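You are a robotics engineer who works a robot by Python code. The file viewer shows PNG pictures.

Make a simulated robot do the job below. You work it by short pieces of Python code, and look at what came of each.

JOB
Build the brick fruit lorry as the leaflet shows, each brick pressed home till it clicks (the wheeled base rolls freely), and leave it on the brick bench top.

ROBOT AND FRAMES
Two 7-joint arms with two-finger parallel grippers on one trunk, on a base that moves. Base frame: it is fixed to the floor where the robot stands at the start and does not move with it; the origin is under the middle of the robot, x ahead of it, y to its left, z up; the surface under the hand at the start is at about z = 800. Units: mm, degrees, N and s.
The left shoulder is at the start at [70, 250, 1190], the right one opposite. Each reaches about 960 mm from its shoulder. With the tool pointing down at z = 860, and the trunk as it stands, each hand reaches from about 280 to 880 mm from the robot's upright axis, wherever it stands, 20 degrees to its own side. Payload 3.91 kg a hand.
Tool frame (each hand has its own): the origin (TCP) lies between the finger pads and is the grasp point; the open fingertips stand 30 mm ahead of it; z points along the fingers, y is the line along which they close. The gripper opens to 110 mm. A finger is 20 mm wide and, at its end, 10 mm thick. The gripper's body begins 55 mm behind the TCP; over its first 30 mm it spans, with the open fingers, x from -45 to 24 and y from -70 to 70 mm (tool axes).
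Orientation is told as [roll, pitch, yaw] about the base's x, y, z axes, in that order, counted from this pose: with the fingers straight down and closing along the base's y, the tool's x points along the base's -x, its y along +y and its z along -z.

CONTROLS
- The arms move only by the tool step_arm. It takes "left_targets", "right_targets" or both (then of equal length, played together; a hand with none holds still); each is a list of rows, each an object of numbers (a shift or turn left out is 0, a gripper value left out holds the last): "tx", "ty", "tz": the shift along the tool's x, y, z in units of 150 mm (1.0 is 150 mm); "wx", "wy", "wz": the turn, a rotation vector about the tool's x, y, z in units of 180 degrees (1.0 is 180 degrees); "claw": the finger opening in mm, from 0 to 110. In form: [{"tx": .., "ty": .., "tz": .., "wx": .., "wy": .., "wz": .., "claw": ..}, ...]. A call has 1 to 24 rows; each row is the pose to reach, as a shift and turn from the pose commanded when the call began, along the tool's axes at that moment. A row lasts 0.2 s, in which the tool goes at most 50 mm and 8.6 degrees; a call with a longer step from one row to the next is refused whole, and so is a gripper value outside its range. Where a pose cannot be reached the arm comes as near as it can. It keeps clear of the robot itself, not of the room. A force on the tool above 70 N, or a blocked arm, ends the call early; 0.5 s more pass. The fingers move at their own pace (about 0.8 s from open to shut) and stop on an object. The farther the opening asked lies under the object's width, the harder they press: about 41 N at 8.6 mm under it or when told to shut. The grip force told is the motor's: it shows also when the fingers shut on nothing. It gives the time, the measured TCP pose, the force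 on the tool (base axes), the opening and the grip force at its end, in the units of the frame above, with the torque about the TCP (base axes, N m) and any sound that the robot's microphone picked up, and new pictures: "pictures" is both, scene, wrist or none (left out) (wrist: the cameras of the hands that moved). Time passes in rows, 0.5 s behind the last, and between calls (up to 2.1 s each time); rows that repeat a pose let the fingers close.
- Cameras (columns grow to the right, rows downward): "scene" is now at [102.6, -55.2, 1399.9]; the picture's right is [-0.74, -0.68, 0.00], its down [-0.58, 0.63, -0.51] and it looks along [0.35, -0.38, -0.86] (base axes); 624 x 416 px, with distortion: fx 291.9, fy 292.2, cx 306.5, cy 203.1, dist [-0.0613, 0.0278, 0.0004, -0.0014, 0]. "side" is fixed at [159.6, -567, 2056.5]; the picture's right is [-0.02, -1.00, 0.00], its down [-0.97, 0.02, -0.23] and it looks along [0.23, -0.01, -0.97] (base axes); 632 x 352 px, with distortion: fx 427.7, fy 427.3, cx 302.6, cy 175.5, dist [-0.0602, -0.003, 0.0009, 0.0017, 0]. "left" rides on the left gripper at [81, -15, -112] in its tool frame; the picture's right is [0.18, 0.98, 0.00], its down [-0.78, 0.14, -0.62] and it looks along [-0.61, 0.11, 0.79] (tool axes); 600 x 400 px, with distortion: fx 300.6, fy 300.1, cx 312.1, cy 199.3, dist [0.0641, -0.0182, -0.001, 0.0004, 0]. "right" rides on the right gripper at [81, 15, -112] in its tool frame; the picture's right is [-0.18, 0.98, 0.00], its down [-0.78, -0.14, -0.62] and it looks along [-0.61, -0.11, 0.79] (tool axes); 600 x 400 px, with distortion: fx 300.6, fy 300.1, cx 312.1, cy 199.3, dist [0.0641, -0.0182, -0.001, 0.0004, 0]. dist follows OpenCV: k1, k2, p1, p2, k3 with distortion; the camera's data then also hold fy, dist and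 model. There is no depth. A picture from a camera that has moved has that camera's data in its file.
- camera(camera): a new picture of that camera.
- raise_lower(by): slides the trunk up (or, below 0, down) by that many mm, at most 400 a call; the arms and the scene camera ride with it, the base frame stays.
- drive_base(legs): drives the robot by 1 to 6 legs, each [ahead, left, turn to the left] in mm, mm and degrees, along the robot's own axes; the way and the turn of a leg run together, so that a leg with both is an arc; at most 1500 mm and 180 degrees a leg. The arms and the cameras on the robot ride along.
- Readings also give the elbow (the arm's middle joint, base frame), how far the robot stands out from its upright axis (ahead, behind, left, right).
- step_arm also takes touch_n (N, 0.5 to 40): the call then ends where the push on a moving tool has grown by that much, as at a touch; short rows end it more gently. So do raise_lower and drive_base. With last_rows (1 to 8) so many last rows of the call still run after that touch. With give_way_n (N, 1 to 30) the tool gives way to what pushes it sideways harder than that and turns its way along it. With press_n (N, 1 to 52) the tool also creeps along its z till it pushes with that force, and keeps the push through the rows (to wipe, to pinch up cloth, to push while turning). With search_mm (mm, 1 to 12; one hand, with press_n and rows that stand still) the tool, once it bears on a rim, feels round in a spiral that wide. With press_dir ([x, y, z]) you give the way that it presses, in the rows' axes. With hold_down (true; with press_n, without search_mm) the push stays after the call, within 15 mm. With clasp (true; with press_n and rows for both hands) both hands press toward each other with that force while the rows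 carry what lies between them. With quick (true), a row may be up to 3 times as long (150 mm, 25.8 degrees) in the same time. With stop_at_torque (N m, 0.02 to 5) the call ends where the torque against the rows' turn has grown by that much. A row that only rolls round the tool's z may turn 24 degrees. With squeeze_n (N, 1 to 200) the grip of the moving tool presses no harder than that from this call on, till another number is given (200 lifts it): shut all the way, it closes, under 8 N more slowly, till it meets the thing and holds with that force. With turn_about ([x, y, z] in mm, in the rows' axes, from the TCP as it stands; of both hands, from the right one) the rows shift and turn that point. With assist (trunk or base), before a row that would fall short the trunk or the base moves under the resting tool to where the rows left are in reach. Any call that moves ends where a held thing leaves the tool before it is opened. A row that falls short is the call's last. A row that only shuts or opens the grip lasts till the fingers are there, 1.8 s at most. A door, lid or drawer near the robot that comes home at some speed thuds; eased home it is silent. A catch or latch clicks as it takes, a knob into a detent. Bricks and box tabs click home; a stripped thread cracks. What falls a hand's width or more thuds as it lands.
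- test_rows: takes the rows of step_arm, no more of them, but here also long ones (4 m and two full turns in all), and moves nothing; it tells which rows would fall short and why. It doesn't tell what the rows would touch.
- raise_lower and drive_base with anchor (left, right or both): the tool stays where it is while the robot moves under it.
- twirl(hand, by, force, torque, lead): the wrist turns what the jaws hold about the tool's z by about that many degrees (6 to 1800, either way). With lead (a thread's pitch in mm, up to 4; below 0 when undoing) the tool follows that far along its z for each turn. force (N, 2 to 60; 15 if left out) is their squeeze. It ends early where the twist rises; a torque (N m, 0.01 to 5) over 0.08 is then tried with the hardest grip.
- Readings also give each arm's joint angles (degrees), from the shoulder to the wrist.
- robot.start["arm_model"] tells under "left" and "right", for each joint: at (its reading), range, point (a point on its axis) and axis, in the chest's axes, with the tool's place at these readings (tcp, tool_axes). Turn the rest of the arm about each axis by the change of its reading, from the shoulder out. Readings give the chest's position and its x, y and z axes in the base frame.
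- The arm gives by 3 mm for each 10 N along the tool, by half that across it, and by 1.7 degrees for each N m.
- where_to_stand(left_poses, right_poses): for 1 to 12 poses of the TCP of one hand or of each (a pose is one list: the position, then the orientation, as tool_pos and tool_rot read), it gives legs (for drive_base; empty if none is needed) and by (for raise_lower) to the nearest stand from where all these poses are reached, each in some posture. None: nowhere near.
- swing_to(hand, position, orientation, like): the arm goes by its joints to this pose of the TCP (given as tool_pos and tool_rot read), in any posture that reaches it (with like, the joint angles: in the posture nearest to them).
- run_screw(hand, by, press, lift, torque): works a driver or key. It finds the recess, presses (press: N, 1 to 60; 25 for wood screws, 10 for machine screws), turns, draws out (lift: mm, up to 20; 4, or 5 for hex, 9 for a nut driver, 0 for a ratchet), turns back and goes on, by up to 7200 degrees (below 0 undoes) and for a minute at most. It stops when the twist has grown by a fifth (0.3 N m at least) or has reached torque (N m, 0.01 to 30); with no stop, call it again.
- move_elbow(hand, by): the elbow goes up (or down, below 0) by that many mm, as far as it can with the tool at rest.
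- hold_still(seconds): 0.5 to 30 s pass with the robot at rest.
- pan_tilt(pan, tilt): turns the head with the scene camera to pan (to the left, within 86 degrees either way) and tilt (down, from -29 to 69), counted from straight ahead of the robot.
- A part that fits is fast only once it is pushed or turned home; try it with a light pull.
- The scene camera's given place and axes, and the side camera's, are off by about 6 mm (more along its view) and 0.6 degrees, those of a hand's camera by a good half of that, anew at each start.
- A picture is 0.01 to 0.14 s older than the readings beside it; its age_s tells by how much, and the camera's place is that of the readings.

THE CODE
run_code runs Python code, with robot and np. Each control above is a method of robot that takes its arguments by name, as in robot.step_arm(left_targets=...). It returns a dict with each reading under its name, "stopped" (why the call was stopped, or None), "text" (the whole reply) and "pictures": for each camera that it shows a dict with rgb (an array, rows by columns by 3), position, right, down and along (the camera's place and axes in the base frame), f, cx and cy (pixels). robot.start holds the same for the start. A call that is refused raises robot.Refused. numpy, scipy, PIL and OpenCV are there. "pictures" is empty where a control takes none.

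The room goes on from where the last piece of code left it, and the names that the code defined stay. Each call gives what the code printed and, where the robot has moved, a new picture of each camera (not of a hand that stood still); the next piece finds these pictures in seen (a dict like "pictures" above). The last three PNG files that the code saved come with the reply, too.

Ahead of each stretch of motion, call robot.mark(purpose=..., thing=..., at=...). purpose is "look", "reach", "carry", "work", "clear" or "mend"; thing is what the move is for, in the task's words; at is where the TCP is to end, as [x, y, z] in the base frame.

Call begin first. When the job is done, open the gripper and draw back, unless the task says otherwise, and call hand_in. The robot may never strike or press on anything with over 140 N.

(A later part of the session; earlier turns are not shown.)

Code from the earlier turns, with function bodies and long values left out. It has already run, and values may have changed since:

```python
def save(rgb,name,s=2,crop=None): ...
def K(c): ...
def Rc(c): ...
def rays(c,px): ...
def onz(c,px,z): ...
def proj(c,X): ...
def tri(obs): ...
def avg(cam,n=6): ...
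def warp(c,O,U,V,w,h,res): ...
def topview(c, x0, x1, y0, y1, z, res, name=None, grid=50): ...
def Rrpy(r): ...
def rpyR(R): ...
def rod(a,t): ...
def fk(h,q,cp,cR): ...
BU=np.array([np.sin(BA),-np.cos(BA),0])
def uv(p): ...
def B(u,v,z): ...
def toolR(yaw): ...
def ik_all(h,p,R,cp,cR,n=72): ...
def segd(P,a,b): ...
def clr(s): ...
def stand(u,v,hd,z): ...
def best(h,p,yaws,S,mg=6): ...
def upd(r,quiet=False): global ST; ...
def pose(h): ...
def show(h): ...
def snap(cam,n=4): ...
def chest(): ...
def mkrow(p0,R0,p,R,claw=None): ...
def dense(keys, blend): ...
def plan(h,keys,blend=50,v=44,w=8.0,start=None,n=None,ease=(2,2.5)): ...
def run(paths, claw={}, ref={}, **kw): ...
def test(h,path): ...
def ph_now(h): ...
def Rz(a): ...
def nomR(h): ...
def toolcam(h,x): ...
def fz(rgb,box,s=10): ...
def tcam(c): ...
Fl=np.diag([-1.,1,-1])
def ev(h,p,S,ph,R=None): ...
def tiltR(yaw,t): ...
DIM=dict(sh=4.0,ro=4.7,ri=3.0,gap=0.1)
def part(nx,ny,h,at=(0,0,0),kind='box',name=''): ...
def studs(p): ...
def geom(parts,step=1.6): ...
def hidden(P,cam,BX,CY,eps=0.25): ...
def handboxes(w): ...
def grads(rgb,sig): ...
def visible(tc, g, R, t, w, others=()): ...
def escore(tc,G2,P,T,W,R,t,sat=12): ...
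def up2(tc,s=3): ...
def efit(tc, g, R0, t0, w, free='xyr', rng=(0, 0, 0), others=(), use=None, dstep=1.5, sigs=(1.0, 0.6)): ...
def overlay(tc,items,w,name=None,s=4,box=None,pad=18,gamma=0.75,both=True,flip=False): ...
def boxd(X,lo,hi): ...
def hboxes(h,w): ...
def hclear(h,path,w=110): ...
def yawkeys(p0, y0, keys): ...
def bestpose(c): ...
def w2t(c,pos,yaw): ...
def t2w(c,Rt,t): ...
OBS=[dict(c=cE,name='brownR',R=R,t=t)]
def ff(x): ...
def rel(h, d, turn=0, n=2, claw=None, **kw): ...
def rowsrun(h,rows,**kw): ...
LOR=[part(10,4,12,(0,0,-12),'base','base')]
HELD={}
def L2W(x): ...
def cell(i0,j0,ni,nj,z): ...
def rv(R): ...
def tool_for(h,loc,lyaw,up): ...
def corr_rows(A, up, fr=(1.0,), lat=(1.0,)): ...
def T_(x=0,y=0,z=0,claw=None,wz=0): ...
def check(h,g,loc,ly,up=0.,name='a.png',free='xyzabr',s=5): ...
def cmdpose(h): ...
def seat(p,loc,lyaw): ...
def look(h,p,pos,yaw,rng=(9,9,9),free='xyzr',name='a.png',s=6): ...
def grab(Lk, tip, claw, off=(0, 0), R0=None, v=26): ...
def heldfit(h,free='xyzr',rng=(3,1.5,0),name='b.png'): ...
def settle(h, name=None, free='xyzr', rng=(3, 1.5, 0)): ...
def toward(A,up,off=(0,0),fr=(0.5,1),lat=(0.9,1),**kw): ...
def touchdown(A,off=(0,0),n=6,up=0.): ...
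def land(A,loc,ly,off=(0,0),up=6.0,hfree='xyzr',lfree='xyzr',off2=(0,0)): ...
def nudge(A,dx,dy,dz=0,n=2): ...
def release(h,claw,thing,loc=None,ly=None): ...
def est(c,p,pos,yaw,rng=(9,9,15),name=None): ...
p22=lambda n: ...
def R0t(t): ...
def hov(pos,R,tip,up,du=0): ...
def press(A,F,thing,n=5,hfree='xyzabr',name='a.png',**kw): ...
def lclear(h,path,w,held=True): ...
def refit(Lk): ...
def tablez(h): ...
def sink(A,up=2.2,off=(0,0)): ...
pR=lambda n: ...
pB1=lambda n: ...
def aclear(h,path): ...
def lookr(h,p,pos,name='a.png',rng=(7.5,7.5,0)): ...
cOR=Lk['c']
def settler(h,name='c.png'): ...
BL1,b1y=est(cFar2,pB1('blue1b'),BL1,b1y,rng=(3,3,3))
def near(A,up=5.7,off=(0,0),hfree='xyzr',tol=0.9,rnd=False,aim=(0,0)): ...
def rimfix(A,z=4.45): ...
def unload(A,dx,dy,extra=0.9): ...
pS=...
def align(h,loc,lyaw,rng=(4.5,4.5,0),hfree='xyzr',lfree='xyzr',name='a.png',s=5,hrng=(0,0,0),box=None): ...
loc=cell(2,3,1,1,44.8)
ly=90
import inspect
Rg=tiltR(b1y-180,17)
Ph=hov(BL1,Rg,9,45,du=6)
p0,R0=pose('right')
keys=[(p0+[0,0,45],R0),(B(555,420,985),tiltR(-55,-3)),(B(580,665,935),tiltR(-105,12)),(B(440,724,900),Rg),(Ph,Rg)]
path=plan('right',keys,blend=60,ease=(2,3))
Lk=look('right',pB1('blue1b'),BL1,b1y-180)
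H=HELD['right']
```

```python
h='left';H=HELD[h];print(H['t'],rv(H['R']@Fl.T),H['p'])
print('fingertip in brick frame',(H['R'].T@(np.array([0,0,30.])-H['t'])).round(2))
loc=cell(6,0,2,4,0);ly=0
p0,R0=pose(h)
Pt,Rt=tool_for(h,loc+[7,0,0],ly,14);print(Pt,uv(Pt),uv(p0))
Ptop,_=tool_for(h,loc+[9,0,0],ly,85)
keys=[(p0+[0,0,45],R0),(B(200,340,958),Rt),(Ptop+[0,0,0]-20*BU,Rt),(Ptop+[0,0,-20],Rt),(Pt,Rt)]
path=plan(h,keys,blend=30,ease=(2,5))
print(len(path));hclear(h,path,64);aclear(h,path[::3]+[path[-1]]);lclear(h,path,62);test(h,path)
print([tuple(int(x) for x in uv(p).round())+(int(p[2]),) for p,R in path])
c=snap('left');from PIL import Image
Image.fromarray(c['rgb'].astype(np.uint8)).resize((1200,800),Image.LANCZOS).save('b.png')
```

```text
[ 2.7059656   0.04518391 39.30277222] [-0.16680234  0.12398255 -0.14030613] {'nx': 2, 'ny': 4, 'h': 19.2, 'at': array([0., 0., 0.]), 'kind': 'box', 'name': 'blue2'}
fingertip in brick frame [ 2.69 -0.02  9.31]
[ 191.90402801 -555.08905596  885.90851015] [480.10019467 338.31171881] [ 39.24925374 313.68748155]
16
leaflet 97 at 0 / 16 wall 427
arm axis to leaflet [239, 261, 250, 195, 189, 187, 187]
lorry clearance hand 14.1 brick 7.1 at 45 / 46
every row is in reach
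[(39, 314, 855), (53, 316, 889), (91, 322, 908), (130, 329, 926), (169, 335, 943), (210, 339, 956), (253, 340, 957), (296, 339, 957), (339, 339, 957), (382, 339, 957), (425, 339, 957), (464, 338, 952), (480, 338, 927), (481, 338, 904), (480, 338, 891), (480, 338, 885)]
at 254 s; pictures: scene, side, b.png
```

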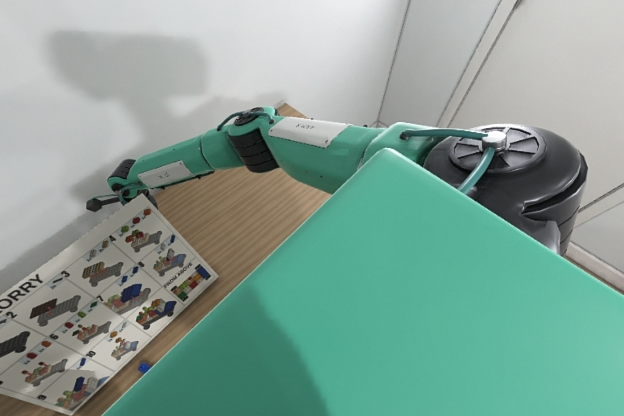

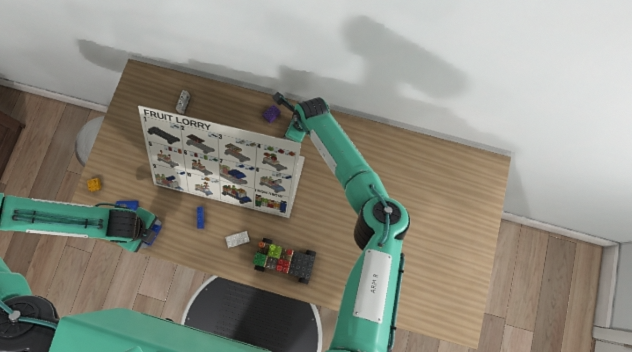

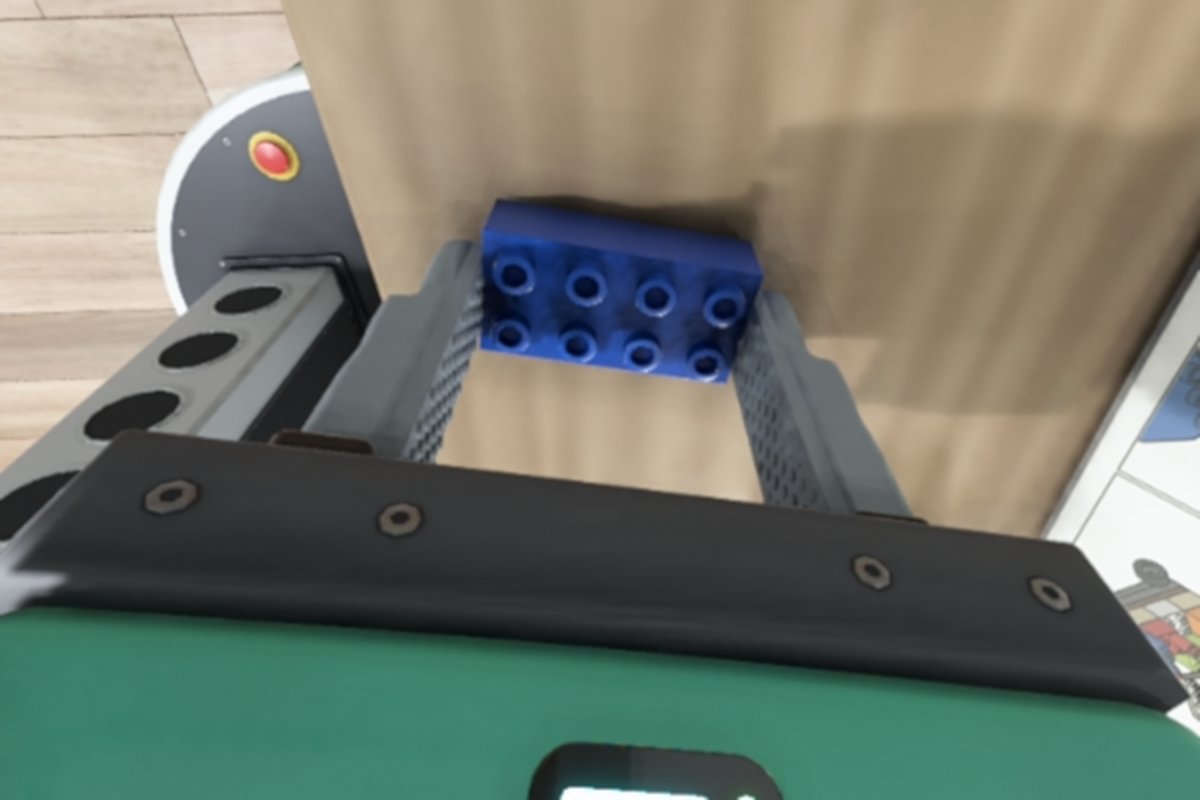

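```python
robot.mark(purpose='carry',thing='blue 2x4 brick',at=tool_for(h,loc,ly,0)[0].round().tolist())
r=run({h:path})
A=align(h,loc,ly,rng=(6,6,0))
```

```text
["left joints allow a turn about the tool's z of: [200.0, -200.0]"]
left [192.1, -553.3, 883.4] [0.0, 0.1, -106.8] F [-0.4, 0.4, -0.5] w 62.4 g 40.6 q [49.6, 1.6, -100.1, 99.1, 48.2, -87.4, 11.9] el [352.4, -219.4, 1104.9] chest [-68.1, -349.6, 1368.2] t 258.1
held [ 2.960e+00 -3.000e-02  3.882e+01] moved [ 0.25 -0.07 -0.48] [-0.   -0.   -0.04] 2.08 332
lorry [ 205.4 -513.2  832.8] -106.84 shift(l) [-2.4  1.1  0.2] 1.83 659
brick off target (lorry axes) [ 7.04 -0.99 12.1 ] yaw 0.23
at 258 s; pictures: scene, left, side, a.png
```

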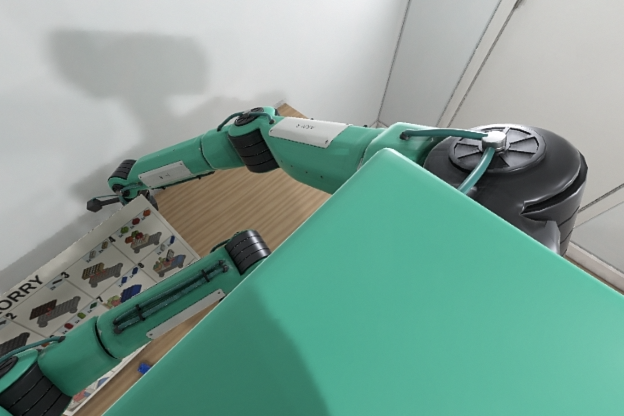

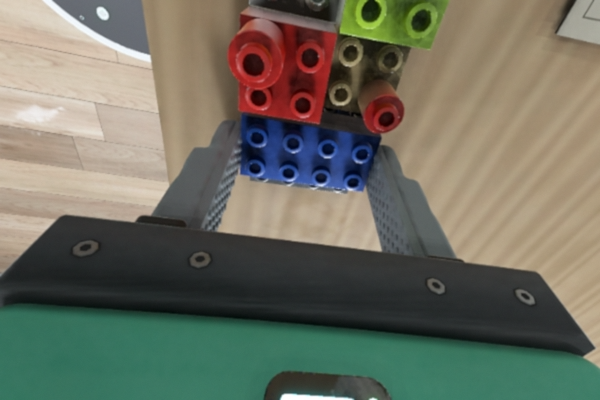

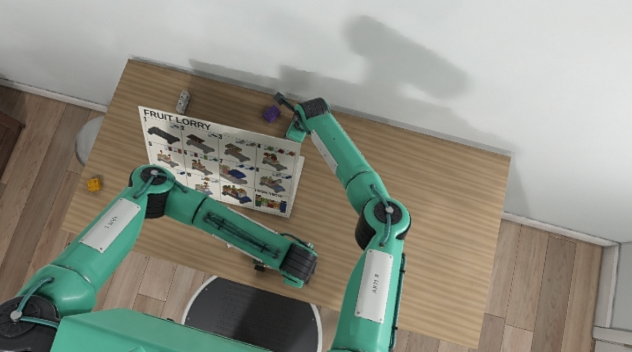

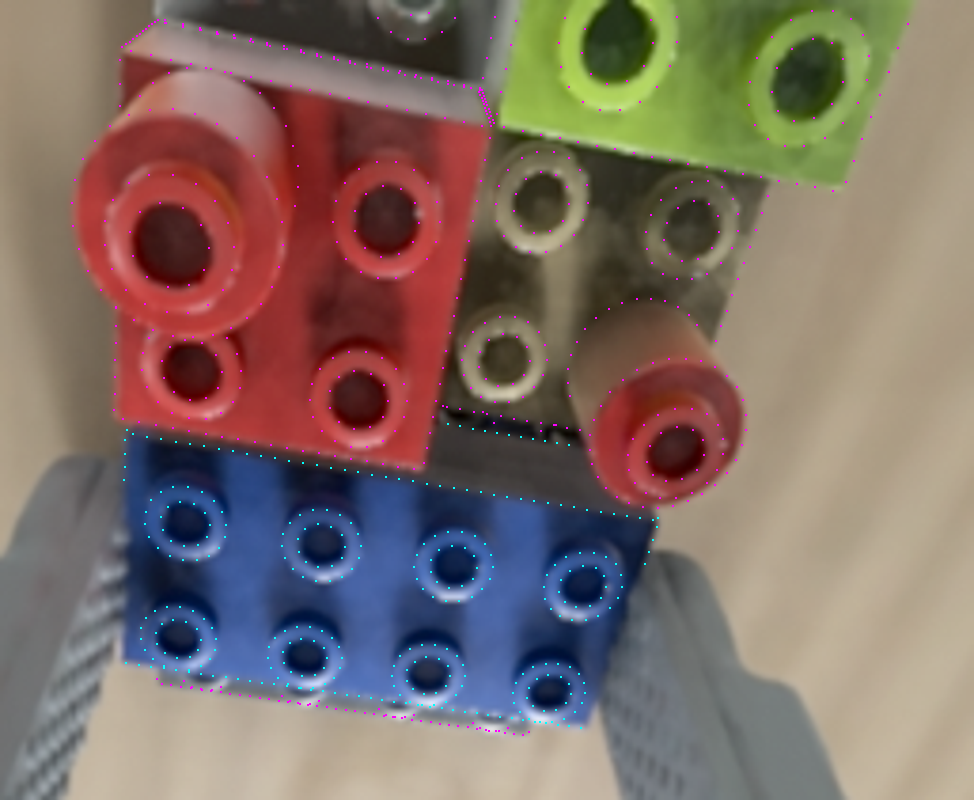

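```python
print([(q['name'],q['kind']) for q in LOR])
r=toward(A,5.9,(0.7,0),fr=(0.3,0.7,1),lat=(0.5,0.9,1))
A=align(h,loc,ly,rng=(0,0,0))
```

```text
[('base', 'base'), ('brown1', 'box'), ('brown2', 'box'), ('white', 'box'), ('tan', 'box'), ('tan', 'box'), ('lime', 'box'), ('red', 'box'), ('orange', 'box'), ('redr2', 'round'), ('oranger', 'round'), ('redr1', 'round'), ('green', 'box'), ('limer', 'round')]
left [194.2, -547.3, 878.4] [0.0, 0.1, -106.8] F [0.5, 0.8, 0.1] T [0.0, 0.03, 0.02] w 62.4 g 41.4 t 259.0
held [ 3.080e+00 -3.000e-02  3.848e+01] moved [ 0.12  0.   -0.34] [-0.   -0.   -0.01] 2.24 231
lorry [ 205.6 -513.2  832.3] -106.85 shift(l) [-0.   0.1 -0.3] 1.82 831
brick off target (lorry axes) [ 0.17 -0.36  7.02] yaw 0.2
at 259 s; pictures: scene, left, side, a.png
```

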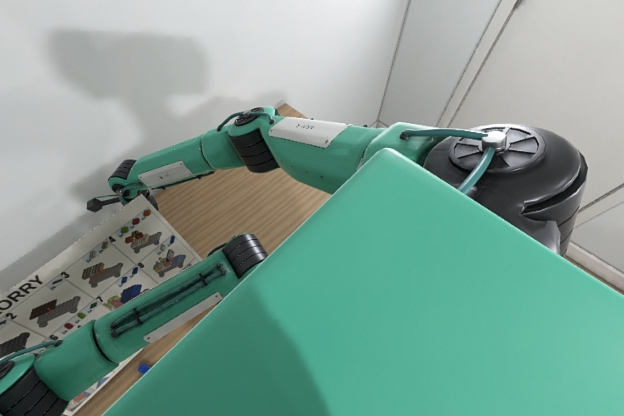

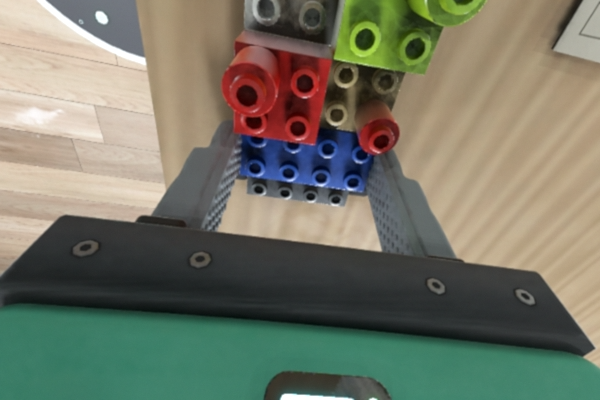

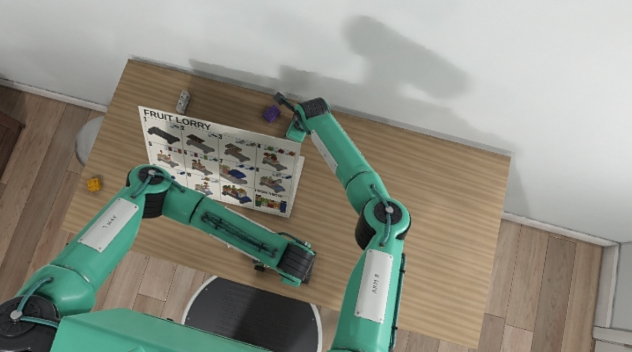

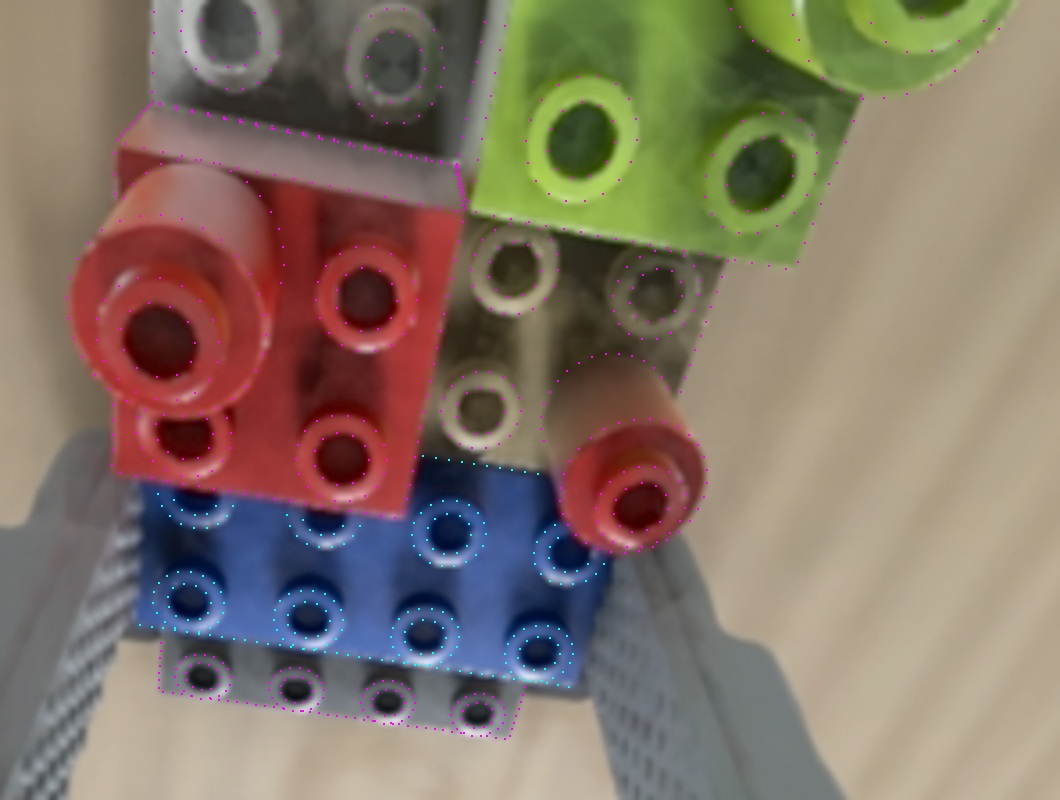

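```python
r=sink(A,2.9,off=(-0.4,0))
A=align(h,loc,ly,rng=(0,0,0),name=None)
```

```text
left [194.2, -548.9, 875.0] [-0.1, 0.0, -106.9] F [0.0, -0.1, 5.0] T [0.0, 0.01, -0.02] w 62.4 g 40.6 t 260.2
held [ 3.16 -0.05 38.34] moved [ 0.07 -0.02 -0.13] [-0.   -0.   -0.01] 2.23 221
lorry [ 204.4 -514.3  832.8] -107.06 shift(l) [ 1.4 -0.8  0.2] 1.79 843
brick off target (lorry axes) [ 0.18 -0.12  3.55] yaw 0.32
at 260 s; pictures: scene, left, side
```

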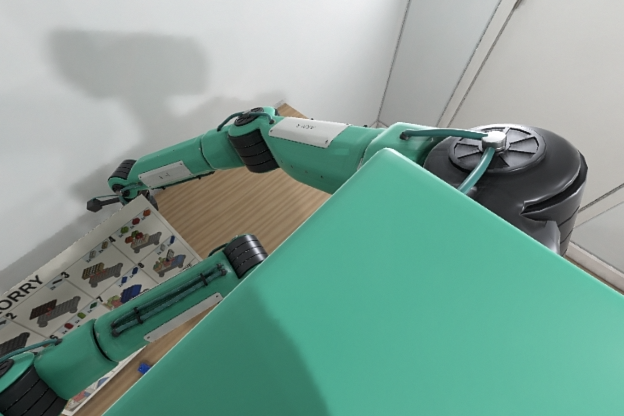

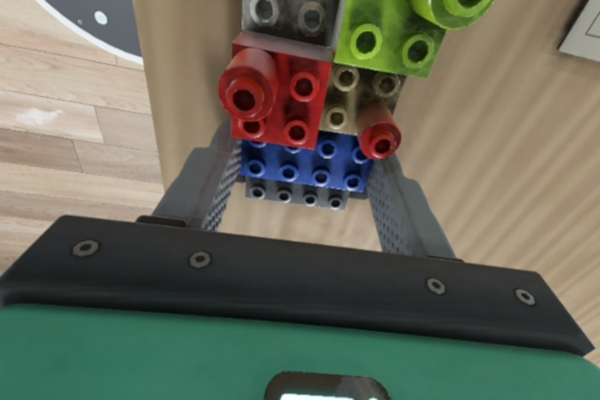

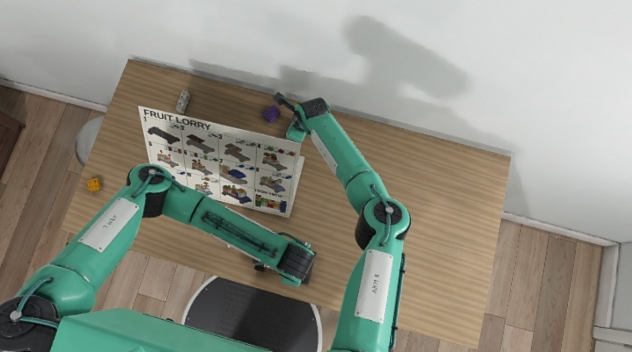

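```python
A=press(A,38,'blue 2x4 brick',n=6);print(A['click'])
```

```text
['heard: click']
left [193.6, -549.4, 871.8] [-0.1, -0.4, -107.0] F [-1.5, 1.2, 38.8] T [0.08, 0.02, 0.01] w 62.5 g 41.0 t 261.6
held [ 2.88 -0.11 38.38] moved [-0.27 -0.06  0.04] [ 0.22 -0.51  0.2 ] 2.08 197
lorry [ 203.9 -515.4  832.5] -107.18 shift(l) [ 1.2 -0.2 -0.1] 1.8 860
brick off target (lorry axes) [ 0.52 -0.07 -0.11] yaw 0.14
True
at 262 s; pictures: scene, left, side, a.png
```

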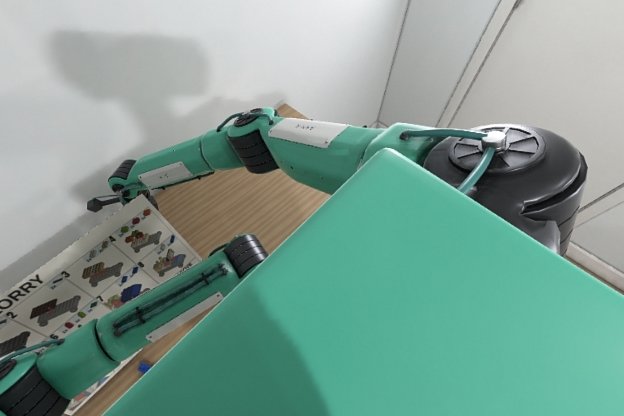

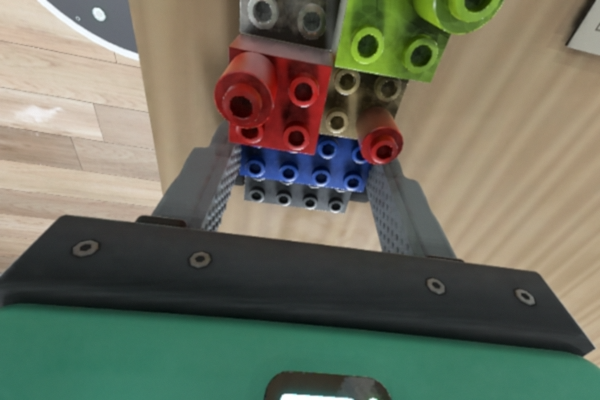

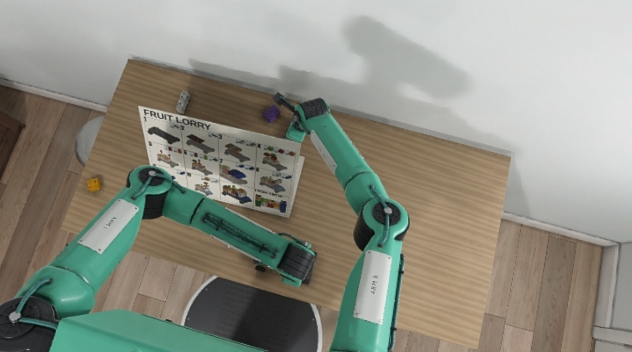

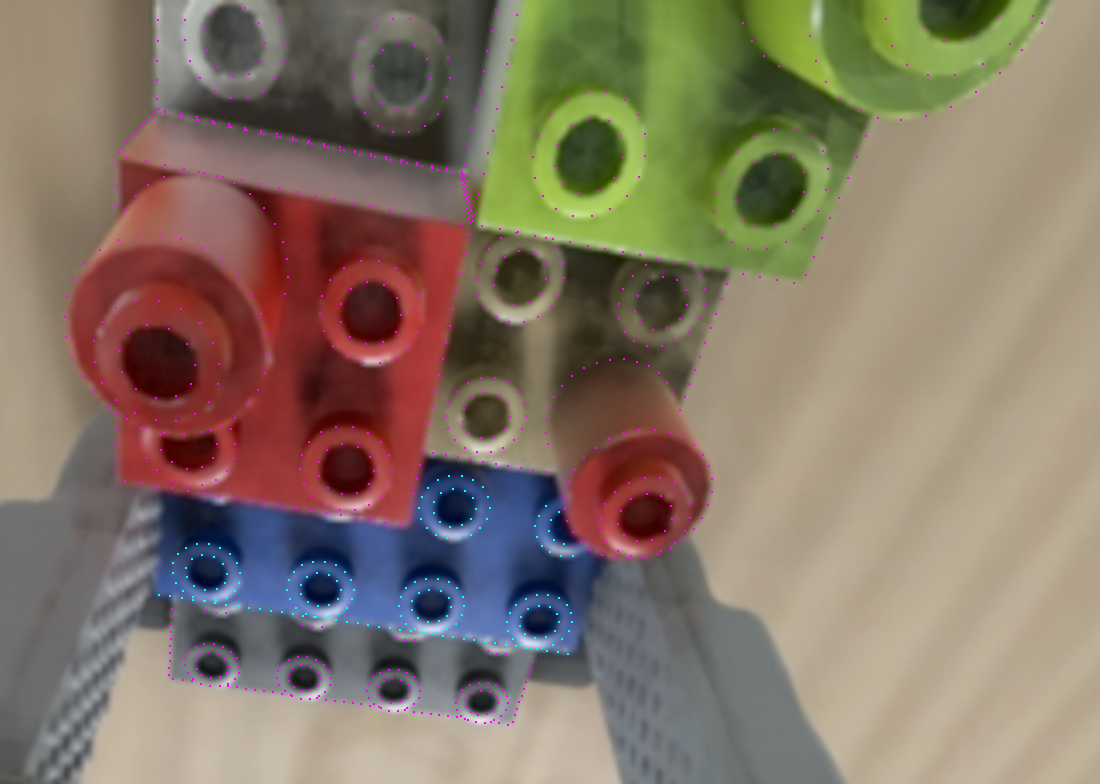

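```python
def crop(c,P,r=45,s=8):
    u=proj(c,np.array([P],float))[0];im=Image.fromarray(np.asarray(c['rgb']).astype(np.uint8));x,y=int(u[0]),int(u[1]);print(u)
    return im.crop((x-r,y-r,x+r,y+r)).resize((2*r*s,2*r*s),Image.LANCZOS)
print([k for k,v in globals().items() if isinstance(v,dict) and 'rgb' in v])
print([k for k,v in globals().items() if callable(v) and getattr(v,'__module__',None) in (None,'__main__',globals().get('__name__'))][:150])
```

```text
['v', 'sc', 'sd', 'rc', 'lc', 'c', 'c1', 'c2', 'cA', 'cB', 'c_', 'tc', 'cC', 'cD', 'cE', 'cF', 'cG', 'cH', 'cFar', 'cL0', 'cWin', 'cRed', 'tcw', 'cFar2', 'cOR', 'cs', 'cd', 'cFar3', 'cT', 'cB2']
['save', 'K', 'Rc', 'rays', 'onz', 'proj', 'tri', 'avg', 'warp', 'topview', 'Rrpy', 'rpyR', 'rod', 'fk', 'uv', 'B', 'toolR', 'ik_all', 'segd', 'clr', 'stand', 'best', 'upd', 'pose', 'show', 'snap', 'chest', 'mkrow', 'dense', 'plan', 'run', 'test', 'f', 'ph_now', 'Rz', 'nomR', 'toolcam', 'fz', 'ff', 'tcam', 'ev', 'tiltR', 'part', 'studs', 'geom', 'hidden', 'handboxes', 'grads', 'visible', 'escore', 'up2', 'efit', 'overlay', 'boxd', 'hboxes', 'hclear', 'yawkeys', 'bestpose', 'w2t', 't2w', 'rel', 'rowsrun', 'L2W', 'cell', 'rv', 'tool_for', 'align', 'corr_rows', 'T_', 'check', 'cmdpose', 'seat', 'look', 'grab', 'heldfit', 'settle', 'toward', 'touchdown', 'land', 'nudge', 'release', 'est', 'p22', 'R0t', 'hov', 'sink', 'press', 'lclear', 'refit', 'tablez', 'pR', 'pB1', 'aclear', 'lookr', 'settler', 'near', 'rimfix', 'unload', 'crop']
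at 262 s; pictures: none, as the robot has not moved
```

```python
ims=[]
for n in ['cA','cB','cC','cD','cE','cF','cG','cH','cFar','cL0','cWin','cRed','cFar2','cOR','cs','cd','cFar3','cT','cB2','lc','rc']:
    c=globals()[n]
    try:
        P=np.array([372,-48,812.]);u=proj(c,P[None])[0];d=np.dot(P-c['position'],c['along'])
        if d>0 and 0<u[0]<c['rgb'].shape[1] and 0<u[1]<c['rgb'].shape[0]: print(n,u.round(),round(d));ims.append((n,c,u,d))
    except Exception as ex: print(n,ex)
ims.sort(key=lambda a:a[3])
W=Image.new('RGB',(1440,960))
for k,(n,c,u,d) in enumerate(ims[:6]):
    r=int(max(20,300*60/d));im=Image.fromarray(np.asarray(c['rgb']).astype(np.uint8)).crop((int(u[0])-r,int(u[1])-r,int(u[0])+r,int(u[1])+r)).resize((480,480),Image.LANCZOS);W.paste(im,(480*(k%3),480*(k//3)));print(n,np.round(c['position']),np.round(c['right'],2))
W.save('b.png')
```

```text
cFar [382. 374.] 611
cFar2 [557. 334.] 520
cOR [592. 111.] 187
cd [127. 206.] 1257
cOR [ 271. -200.  992.] [ 0.17  0.99 -0.  ]
cFar2 [ 537. -706.  981.] [-0.92  0.4   0.03]
cFar [ 485. -735.  984.] [-1.    0.04  0.02]
cd [ 160. -567. 2056.] [-0.02 -1.    0.  ]
at 262 s; pictures: b.png
```

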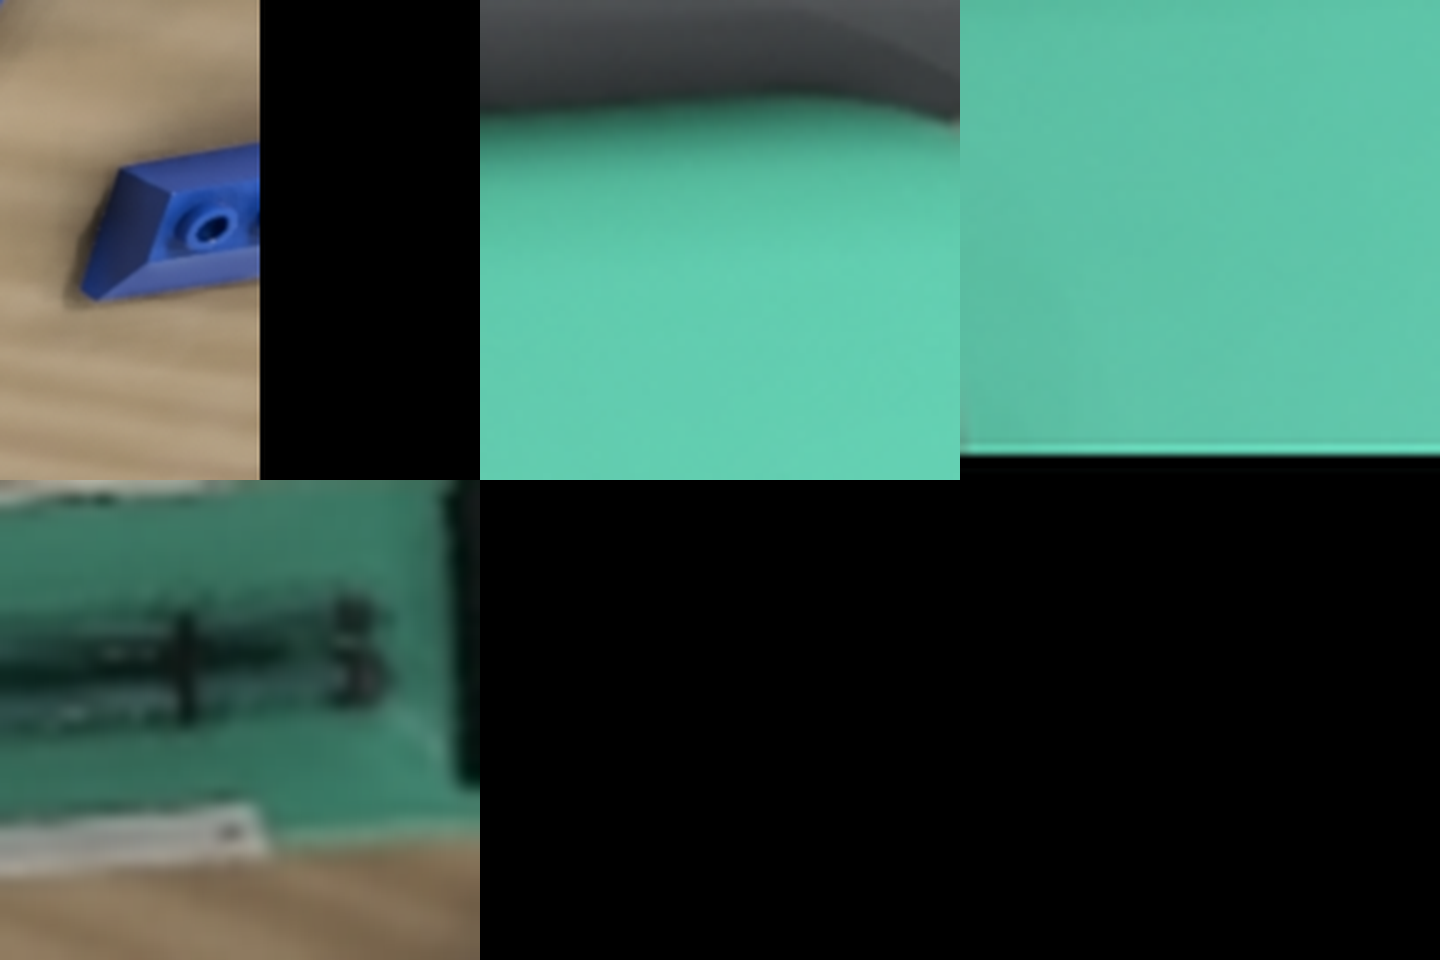

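```python
SL,sly=est(cOR,pS,[372,-48],0,rng=(12,12,15),name='a.png')
p0,R0=pose('left')
Rg=toolR(sly);Ph=hov(SL,Rg,9,45)
keys=[(p0+[0,0,70],R0),(B(330,335,965),toolR(-90)),(B(60,355,930),toolR(-30)),(Ph+[0,0,8],Rg),(Ph,Rg)]
path=plan('left',keys,blend=45,ease=(2,3))
print(len(path));hclear('left',path,86);aclear('left',path[::3]+[path[-1]]);lclear('left',path,80,held=False)
```

```text
slope [374.9 -43.5 800.7] [-62. 372.] -0.1 1.54 147
19
leaflet 75 at 18 / 19 wall 402
arm axis to leaflet [188, 192, 246, 255, 241, 219, 212, 212]
lorry clearance hand 11.9 brick 99.0 at 0 / 55
at 262 s; pictures: a.png
```

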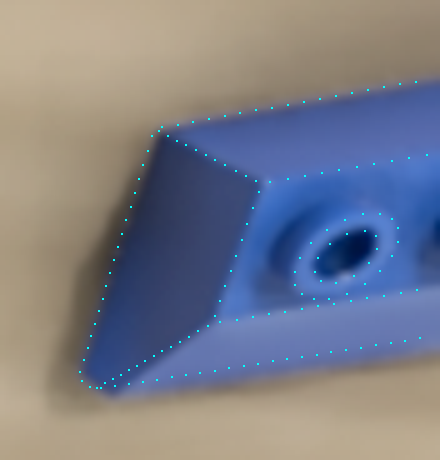

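```python
release('left',78,'blue 2x4 brick',loc,ly)
p0,R0=pose('left')
keys=[(p0+[0,0,75],R0),(B(330,335,965),toolR(-90)),(B(60,355,930),toolR(-30)),(Ph+[0,0,8],Rg),(Ph,Rg)]
path=plan('left',keys,blend=45,ease=(2,3))
robot.mark(purpose='reach',thing='blue slope 2x4',at=Ph.round().tolist())
r=run({'left':path},claw={'left':[78,78,84]})
Lk=look('left',pS,SL,sly)
```

```text
left [196.3, -547.2, 869.7] [0.0, 0.3, -107.0] F [-0.2, -0.6, -0.5] T [0.0, -0.04, 0.0] w 78.3 g 0.0 t 262.5
["left joints allow a turn about the tool's z of: [240.0, -110.0]"]
left [373.9, -41.3, 883.3] [-0.3, -0.2, -0.1] F [0.6, -0.1, -0.8] w 84.4 g 0.0 q [33.5, 78.4, -80.3, 118.0, 54.4, -56.2, 66.0] el [229.2, 227.3, 1285.1] chest [-68.2, -345.8, 1367.8] t 267.2
brick in tool [-0.51 -2.1  80.43] world [373.9 -43.3 801.5] -0.26 score 1.47 340
at 267 s; pictures: scene, left, side, a.png
```

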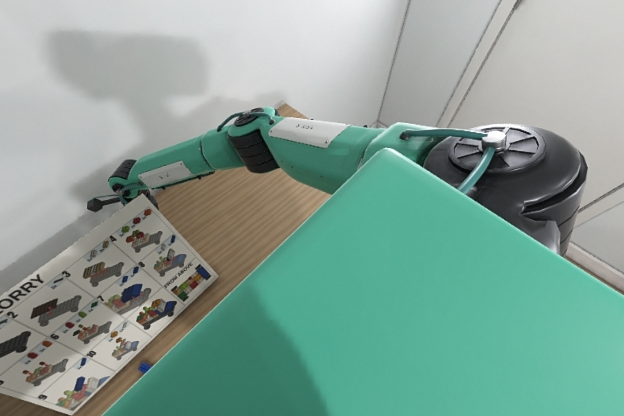

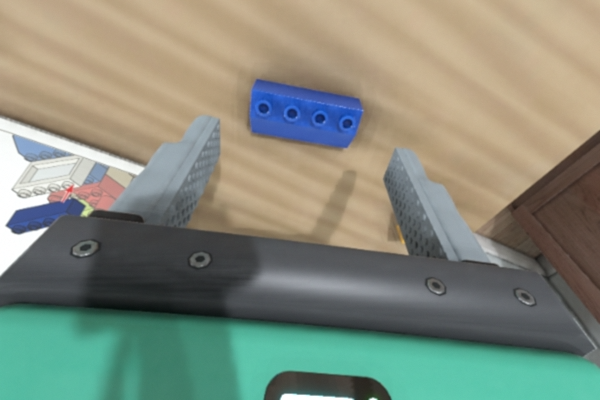

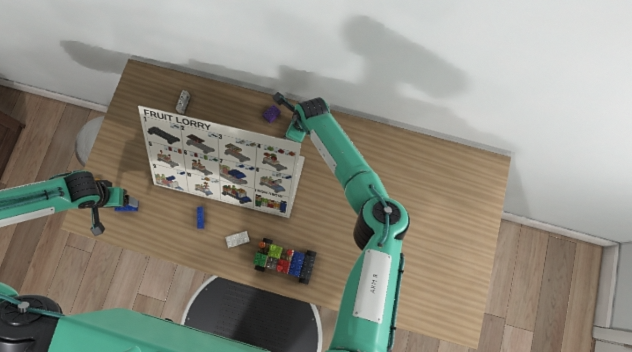

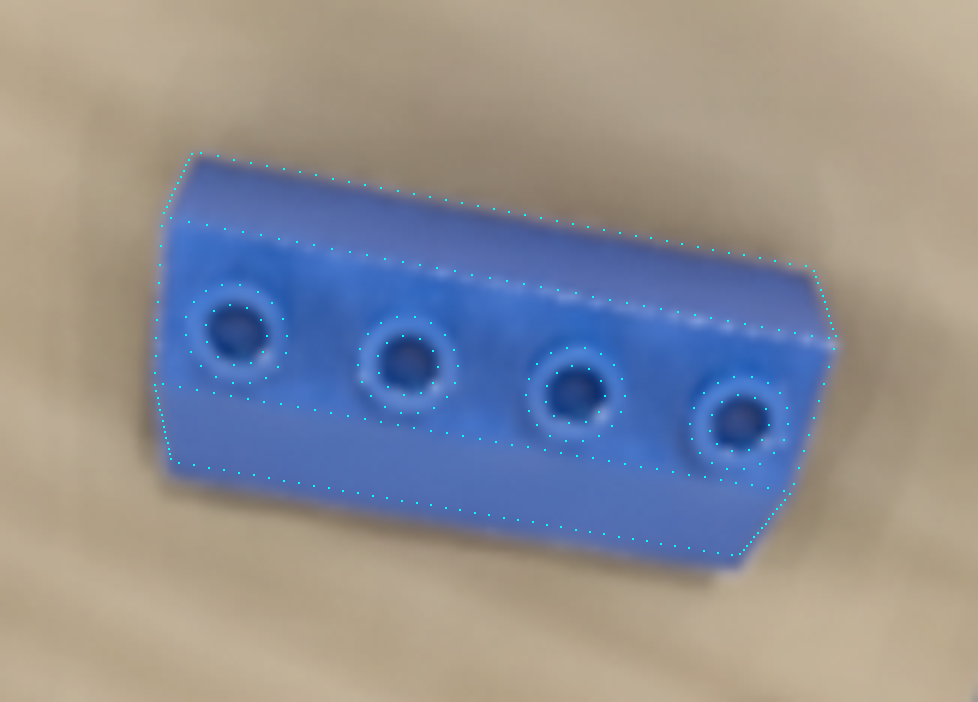

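```python
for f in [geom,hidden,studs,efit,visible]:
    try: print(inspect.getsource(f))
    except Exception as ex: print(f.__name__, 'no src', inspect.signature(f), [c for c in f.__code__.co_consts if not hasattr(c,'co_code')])
g=geom([pS]);print(g.keys());P=g['P'];print(np.unique(P[P[:,0]>15.5][:,2].round(2)))
print({k:(v.shape if hasattr(v,'shape') else type(v)) for k,v in g.items()})
```

```text
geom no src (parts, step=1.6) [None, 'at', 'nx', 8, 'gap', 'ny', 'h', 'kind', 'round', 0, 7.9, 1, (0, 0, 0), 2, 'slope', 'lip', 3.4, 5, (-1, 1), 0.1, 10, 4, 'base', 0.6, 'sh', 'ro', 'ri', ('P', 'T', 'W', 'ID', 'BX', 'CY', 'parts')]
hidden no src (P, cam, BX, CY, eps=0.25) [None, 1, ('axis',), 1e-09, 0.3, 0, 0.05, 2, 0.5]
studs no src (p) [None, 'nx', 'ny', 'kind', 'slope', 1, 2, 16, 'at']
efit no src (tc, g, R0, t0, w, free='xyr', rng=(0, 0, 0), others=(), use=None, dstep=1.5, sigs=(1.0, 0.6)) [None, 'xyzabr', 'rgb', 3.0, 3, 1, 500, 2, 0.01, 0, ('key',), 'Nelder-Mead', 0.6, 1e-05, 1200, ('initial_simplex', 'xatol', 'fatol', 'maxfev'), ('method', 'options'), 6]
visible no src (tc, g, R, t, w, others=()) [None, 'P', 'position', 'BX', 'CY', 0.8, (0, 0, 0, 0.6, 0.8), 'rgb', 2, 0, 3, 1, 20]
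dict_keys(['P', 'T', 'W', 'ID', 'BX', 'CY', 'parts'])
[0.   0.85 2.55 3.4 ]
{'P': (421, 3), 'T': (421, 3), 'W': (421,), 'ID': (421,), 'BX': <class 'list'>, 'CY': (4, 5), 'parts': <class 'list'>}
at 267 s; pictures: none, as the robot has not moved
```

```python
c=Lk['c'];tc=tcam(c)
for lip in (3.4,4.5,5.5,6.4,7.5):
    q=dict(pS);q['lip']=lip;g=geom([q]);R,t,s_,n=efit(tc,g,Lk['R'],Lk['t'],c['w'],'xyzr');pw,yw=t2w(c,R,t)
    g2=geom([q]);R2,t2,s2,n2=efit(tcam(cOR),g2,*w2t(cOR,SL,sly),cOR['w'],'xyr')
    print(lip,round(s_,3),t.round(2),pw.round(1),round(yw,2),'| old',round(s2,3))
```

```text
3.4 1.473 [-0.51 -2.1  80.44] [373.9 -43.3 801.5] -0.26 | old 1.541
4.5 1.473 [-0.51 -2.1  80.44] [373.9 -43.3 801.5] -0.26 | old 1.541
5.5 1.473 [-0.51 -2.1  80.44] [373.9 -43.3 801.5] -0.26 | old 1.541
6.4 1.473 [-0.51 -2.1  80.44] [373.9 -43.3 801.5] -0.26 | old 1.541
7.5 1.473 [-0.51 -2.1  80.44] [373.9 -43.3 801.5] -0.26 | old 1.541
at 267 s; pictures: none, as the robot has not moved
```

```python
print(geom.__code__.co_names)
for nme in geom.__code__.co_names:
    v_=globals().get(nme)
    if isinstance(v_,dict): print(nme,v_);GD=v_
for lip in (3.4,4.5,5.5,6.4,7.5):
    GD['lip']=lip;g=geom([pS]);R,t,s_,n=efit(tc,g,Lk['R'],Lk['t'],c['w'],'xyzr');pw,yw=t2w(c,R,t)
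    R2,t2,s2,n2=efit(tcam(cOR),g,*w2t(cOR,SL,sly),cOR['w'],'xyr')
    print(lip,round(s_,3),t.round(2),pw.round(1),round(yw,2),'| old',round(s2,3))
```

```text
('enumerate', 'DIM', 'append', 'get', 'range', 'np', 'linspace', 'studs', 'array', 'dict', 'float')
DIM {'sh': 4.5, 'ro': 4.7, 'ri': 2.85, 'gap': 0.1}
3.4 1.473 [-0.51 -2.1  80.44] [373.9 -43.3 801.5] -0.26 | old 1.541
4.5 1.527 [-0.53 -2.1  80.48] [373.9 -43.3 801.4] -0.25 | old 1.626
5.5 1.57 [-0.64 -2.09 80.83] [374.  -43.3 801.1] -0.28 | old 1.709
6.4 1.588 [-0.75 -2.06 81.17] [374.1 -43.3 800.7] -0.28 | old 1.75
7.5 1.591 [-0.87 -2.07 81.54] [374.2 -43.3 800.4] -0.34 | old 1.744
at 267 s; pictures: none, as the robot has not moved
```

```python
DIM['lip']=6.4
print(len(OBS))
import cv2
def wheelview(o,r,zc,name,yy=(34,48)):
    c=o['c'];tc=tcam(c);im=cv2.resize(np.clip(c['rgb'],0,255).astype(np.uint8),None,fx=3,fy=3,interpolation=cv2.INTER_CUBIC)
    a=np.linspace(0,2*np.pi,60)
    for sx in(-64,64):
      for sy in(-1,1):
        for y in yy:
            P=np.c_[sx+r*np.cos(a),np.full(60,sy*y),zc+r*np.sin(a)]@o['R'].T+o['t']
            for u in proj(tc,P):
                if np.isfinite(u).all() and abs(u).max()<5000: cv2.circle(im,(int(u[0]*3+1),int(u[1]*3+1)),1,(255,255,0),-1)
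    Image.fromarray(im).save(name)
ks=[k for k,o in enumerate(OBS) if o['name']=='lorry'];print(ks[:12])
wheelview(OBS[ks[1]],16,-16,'a.png');wheelview(OBS[ks[len(ks)//3]],16,-16,'b.png')
```

```text
91
[4, 5, 6, 7, 10, 11, 12, 14, 15, 16, 17, 18]
at 267 s; pictures: a.png, b.png
```

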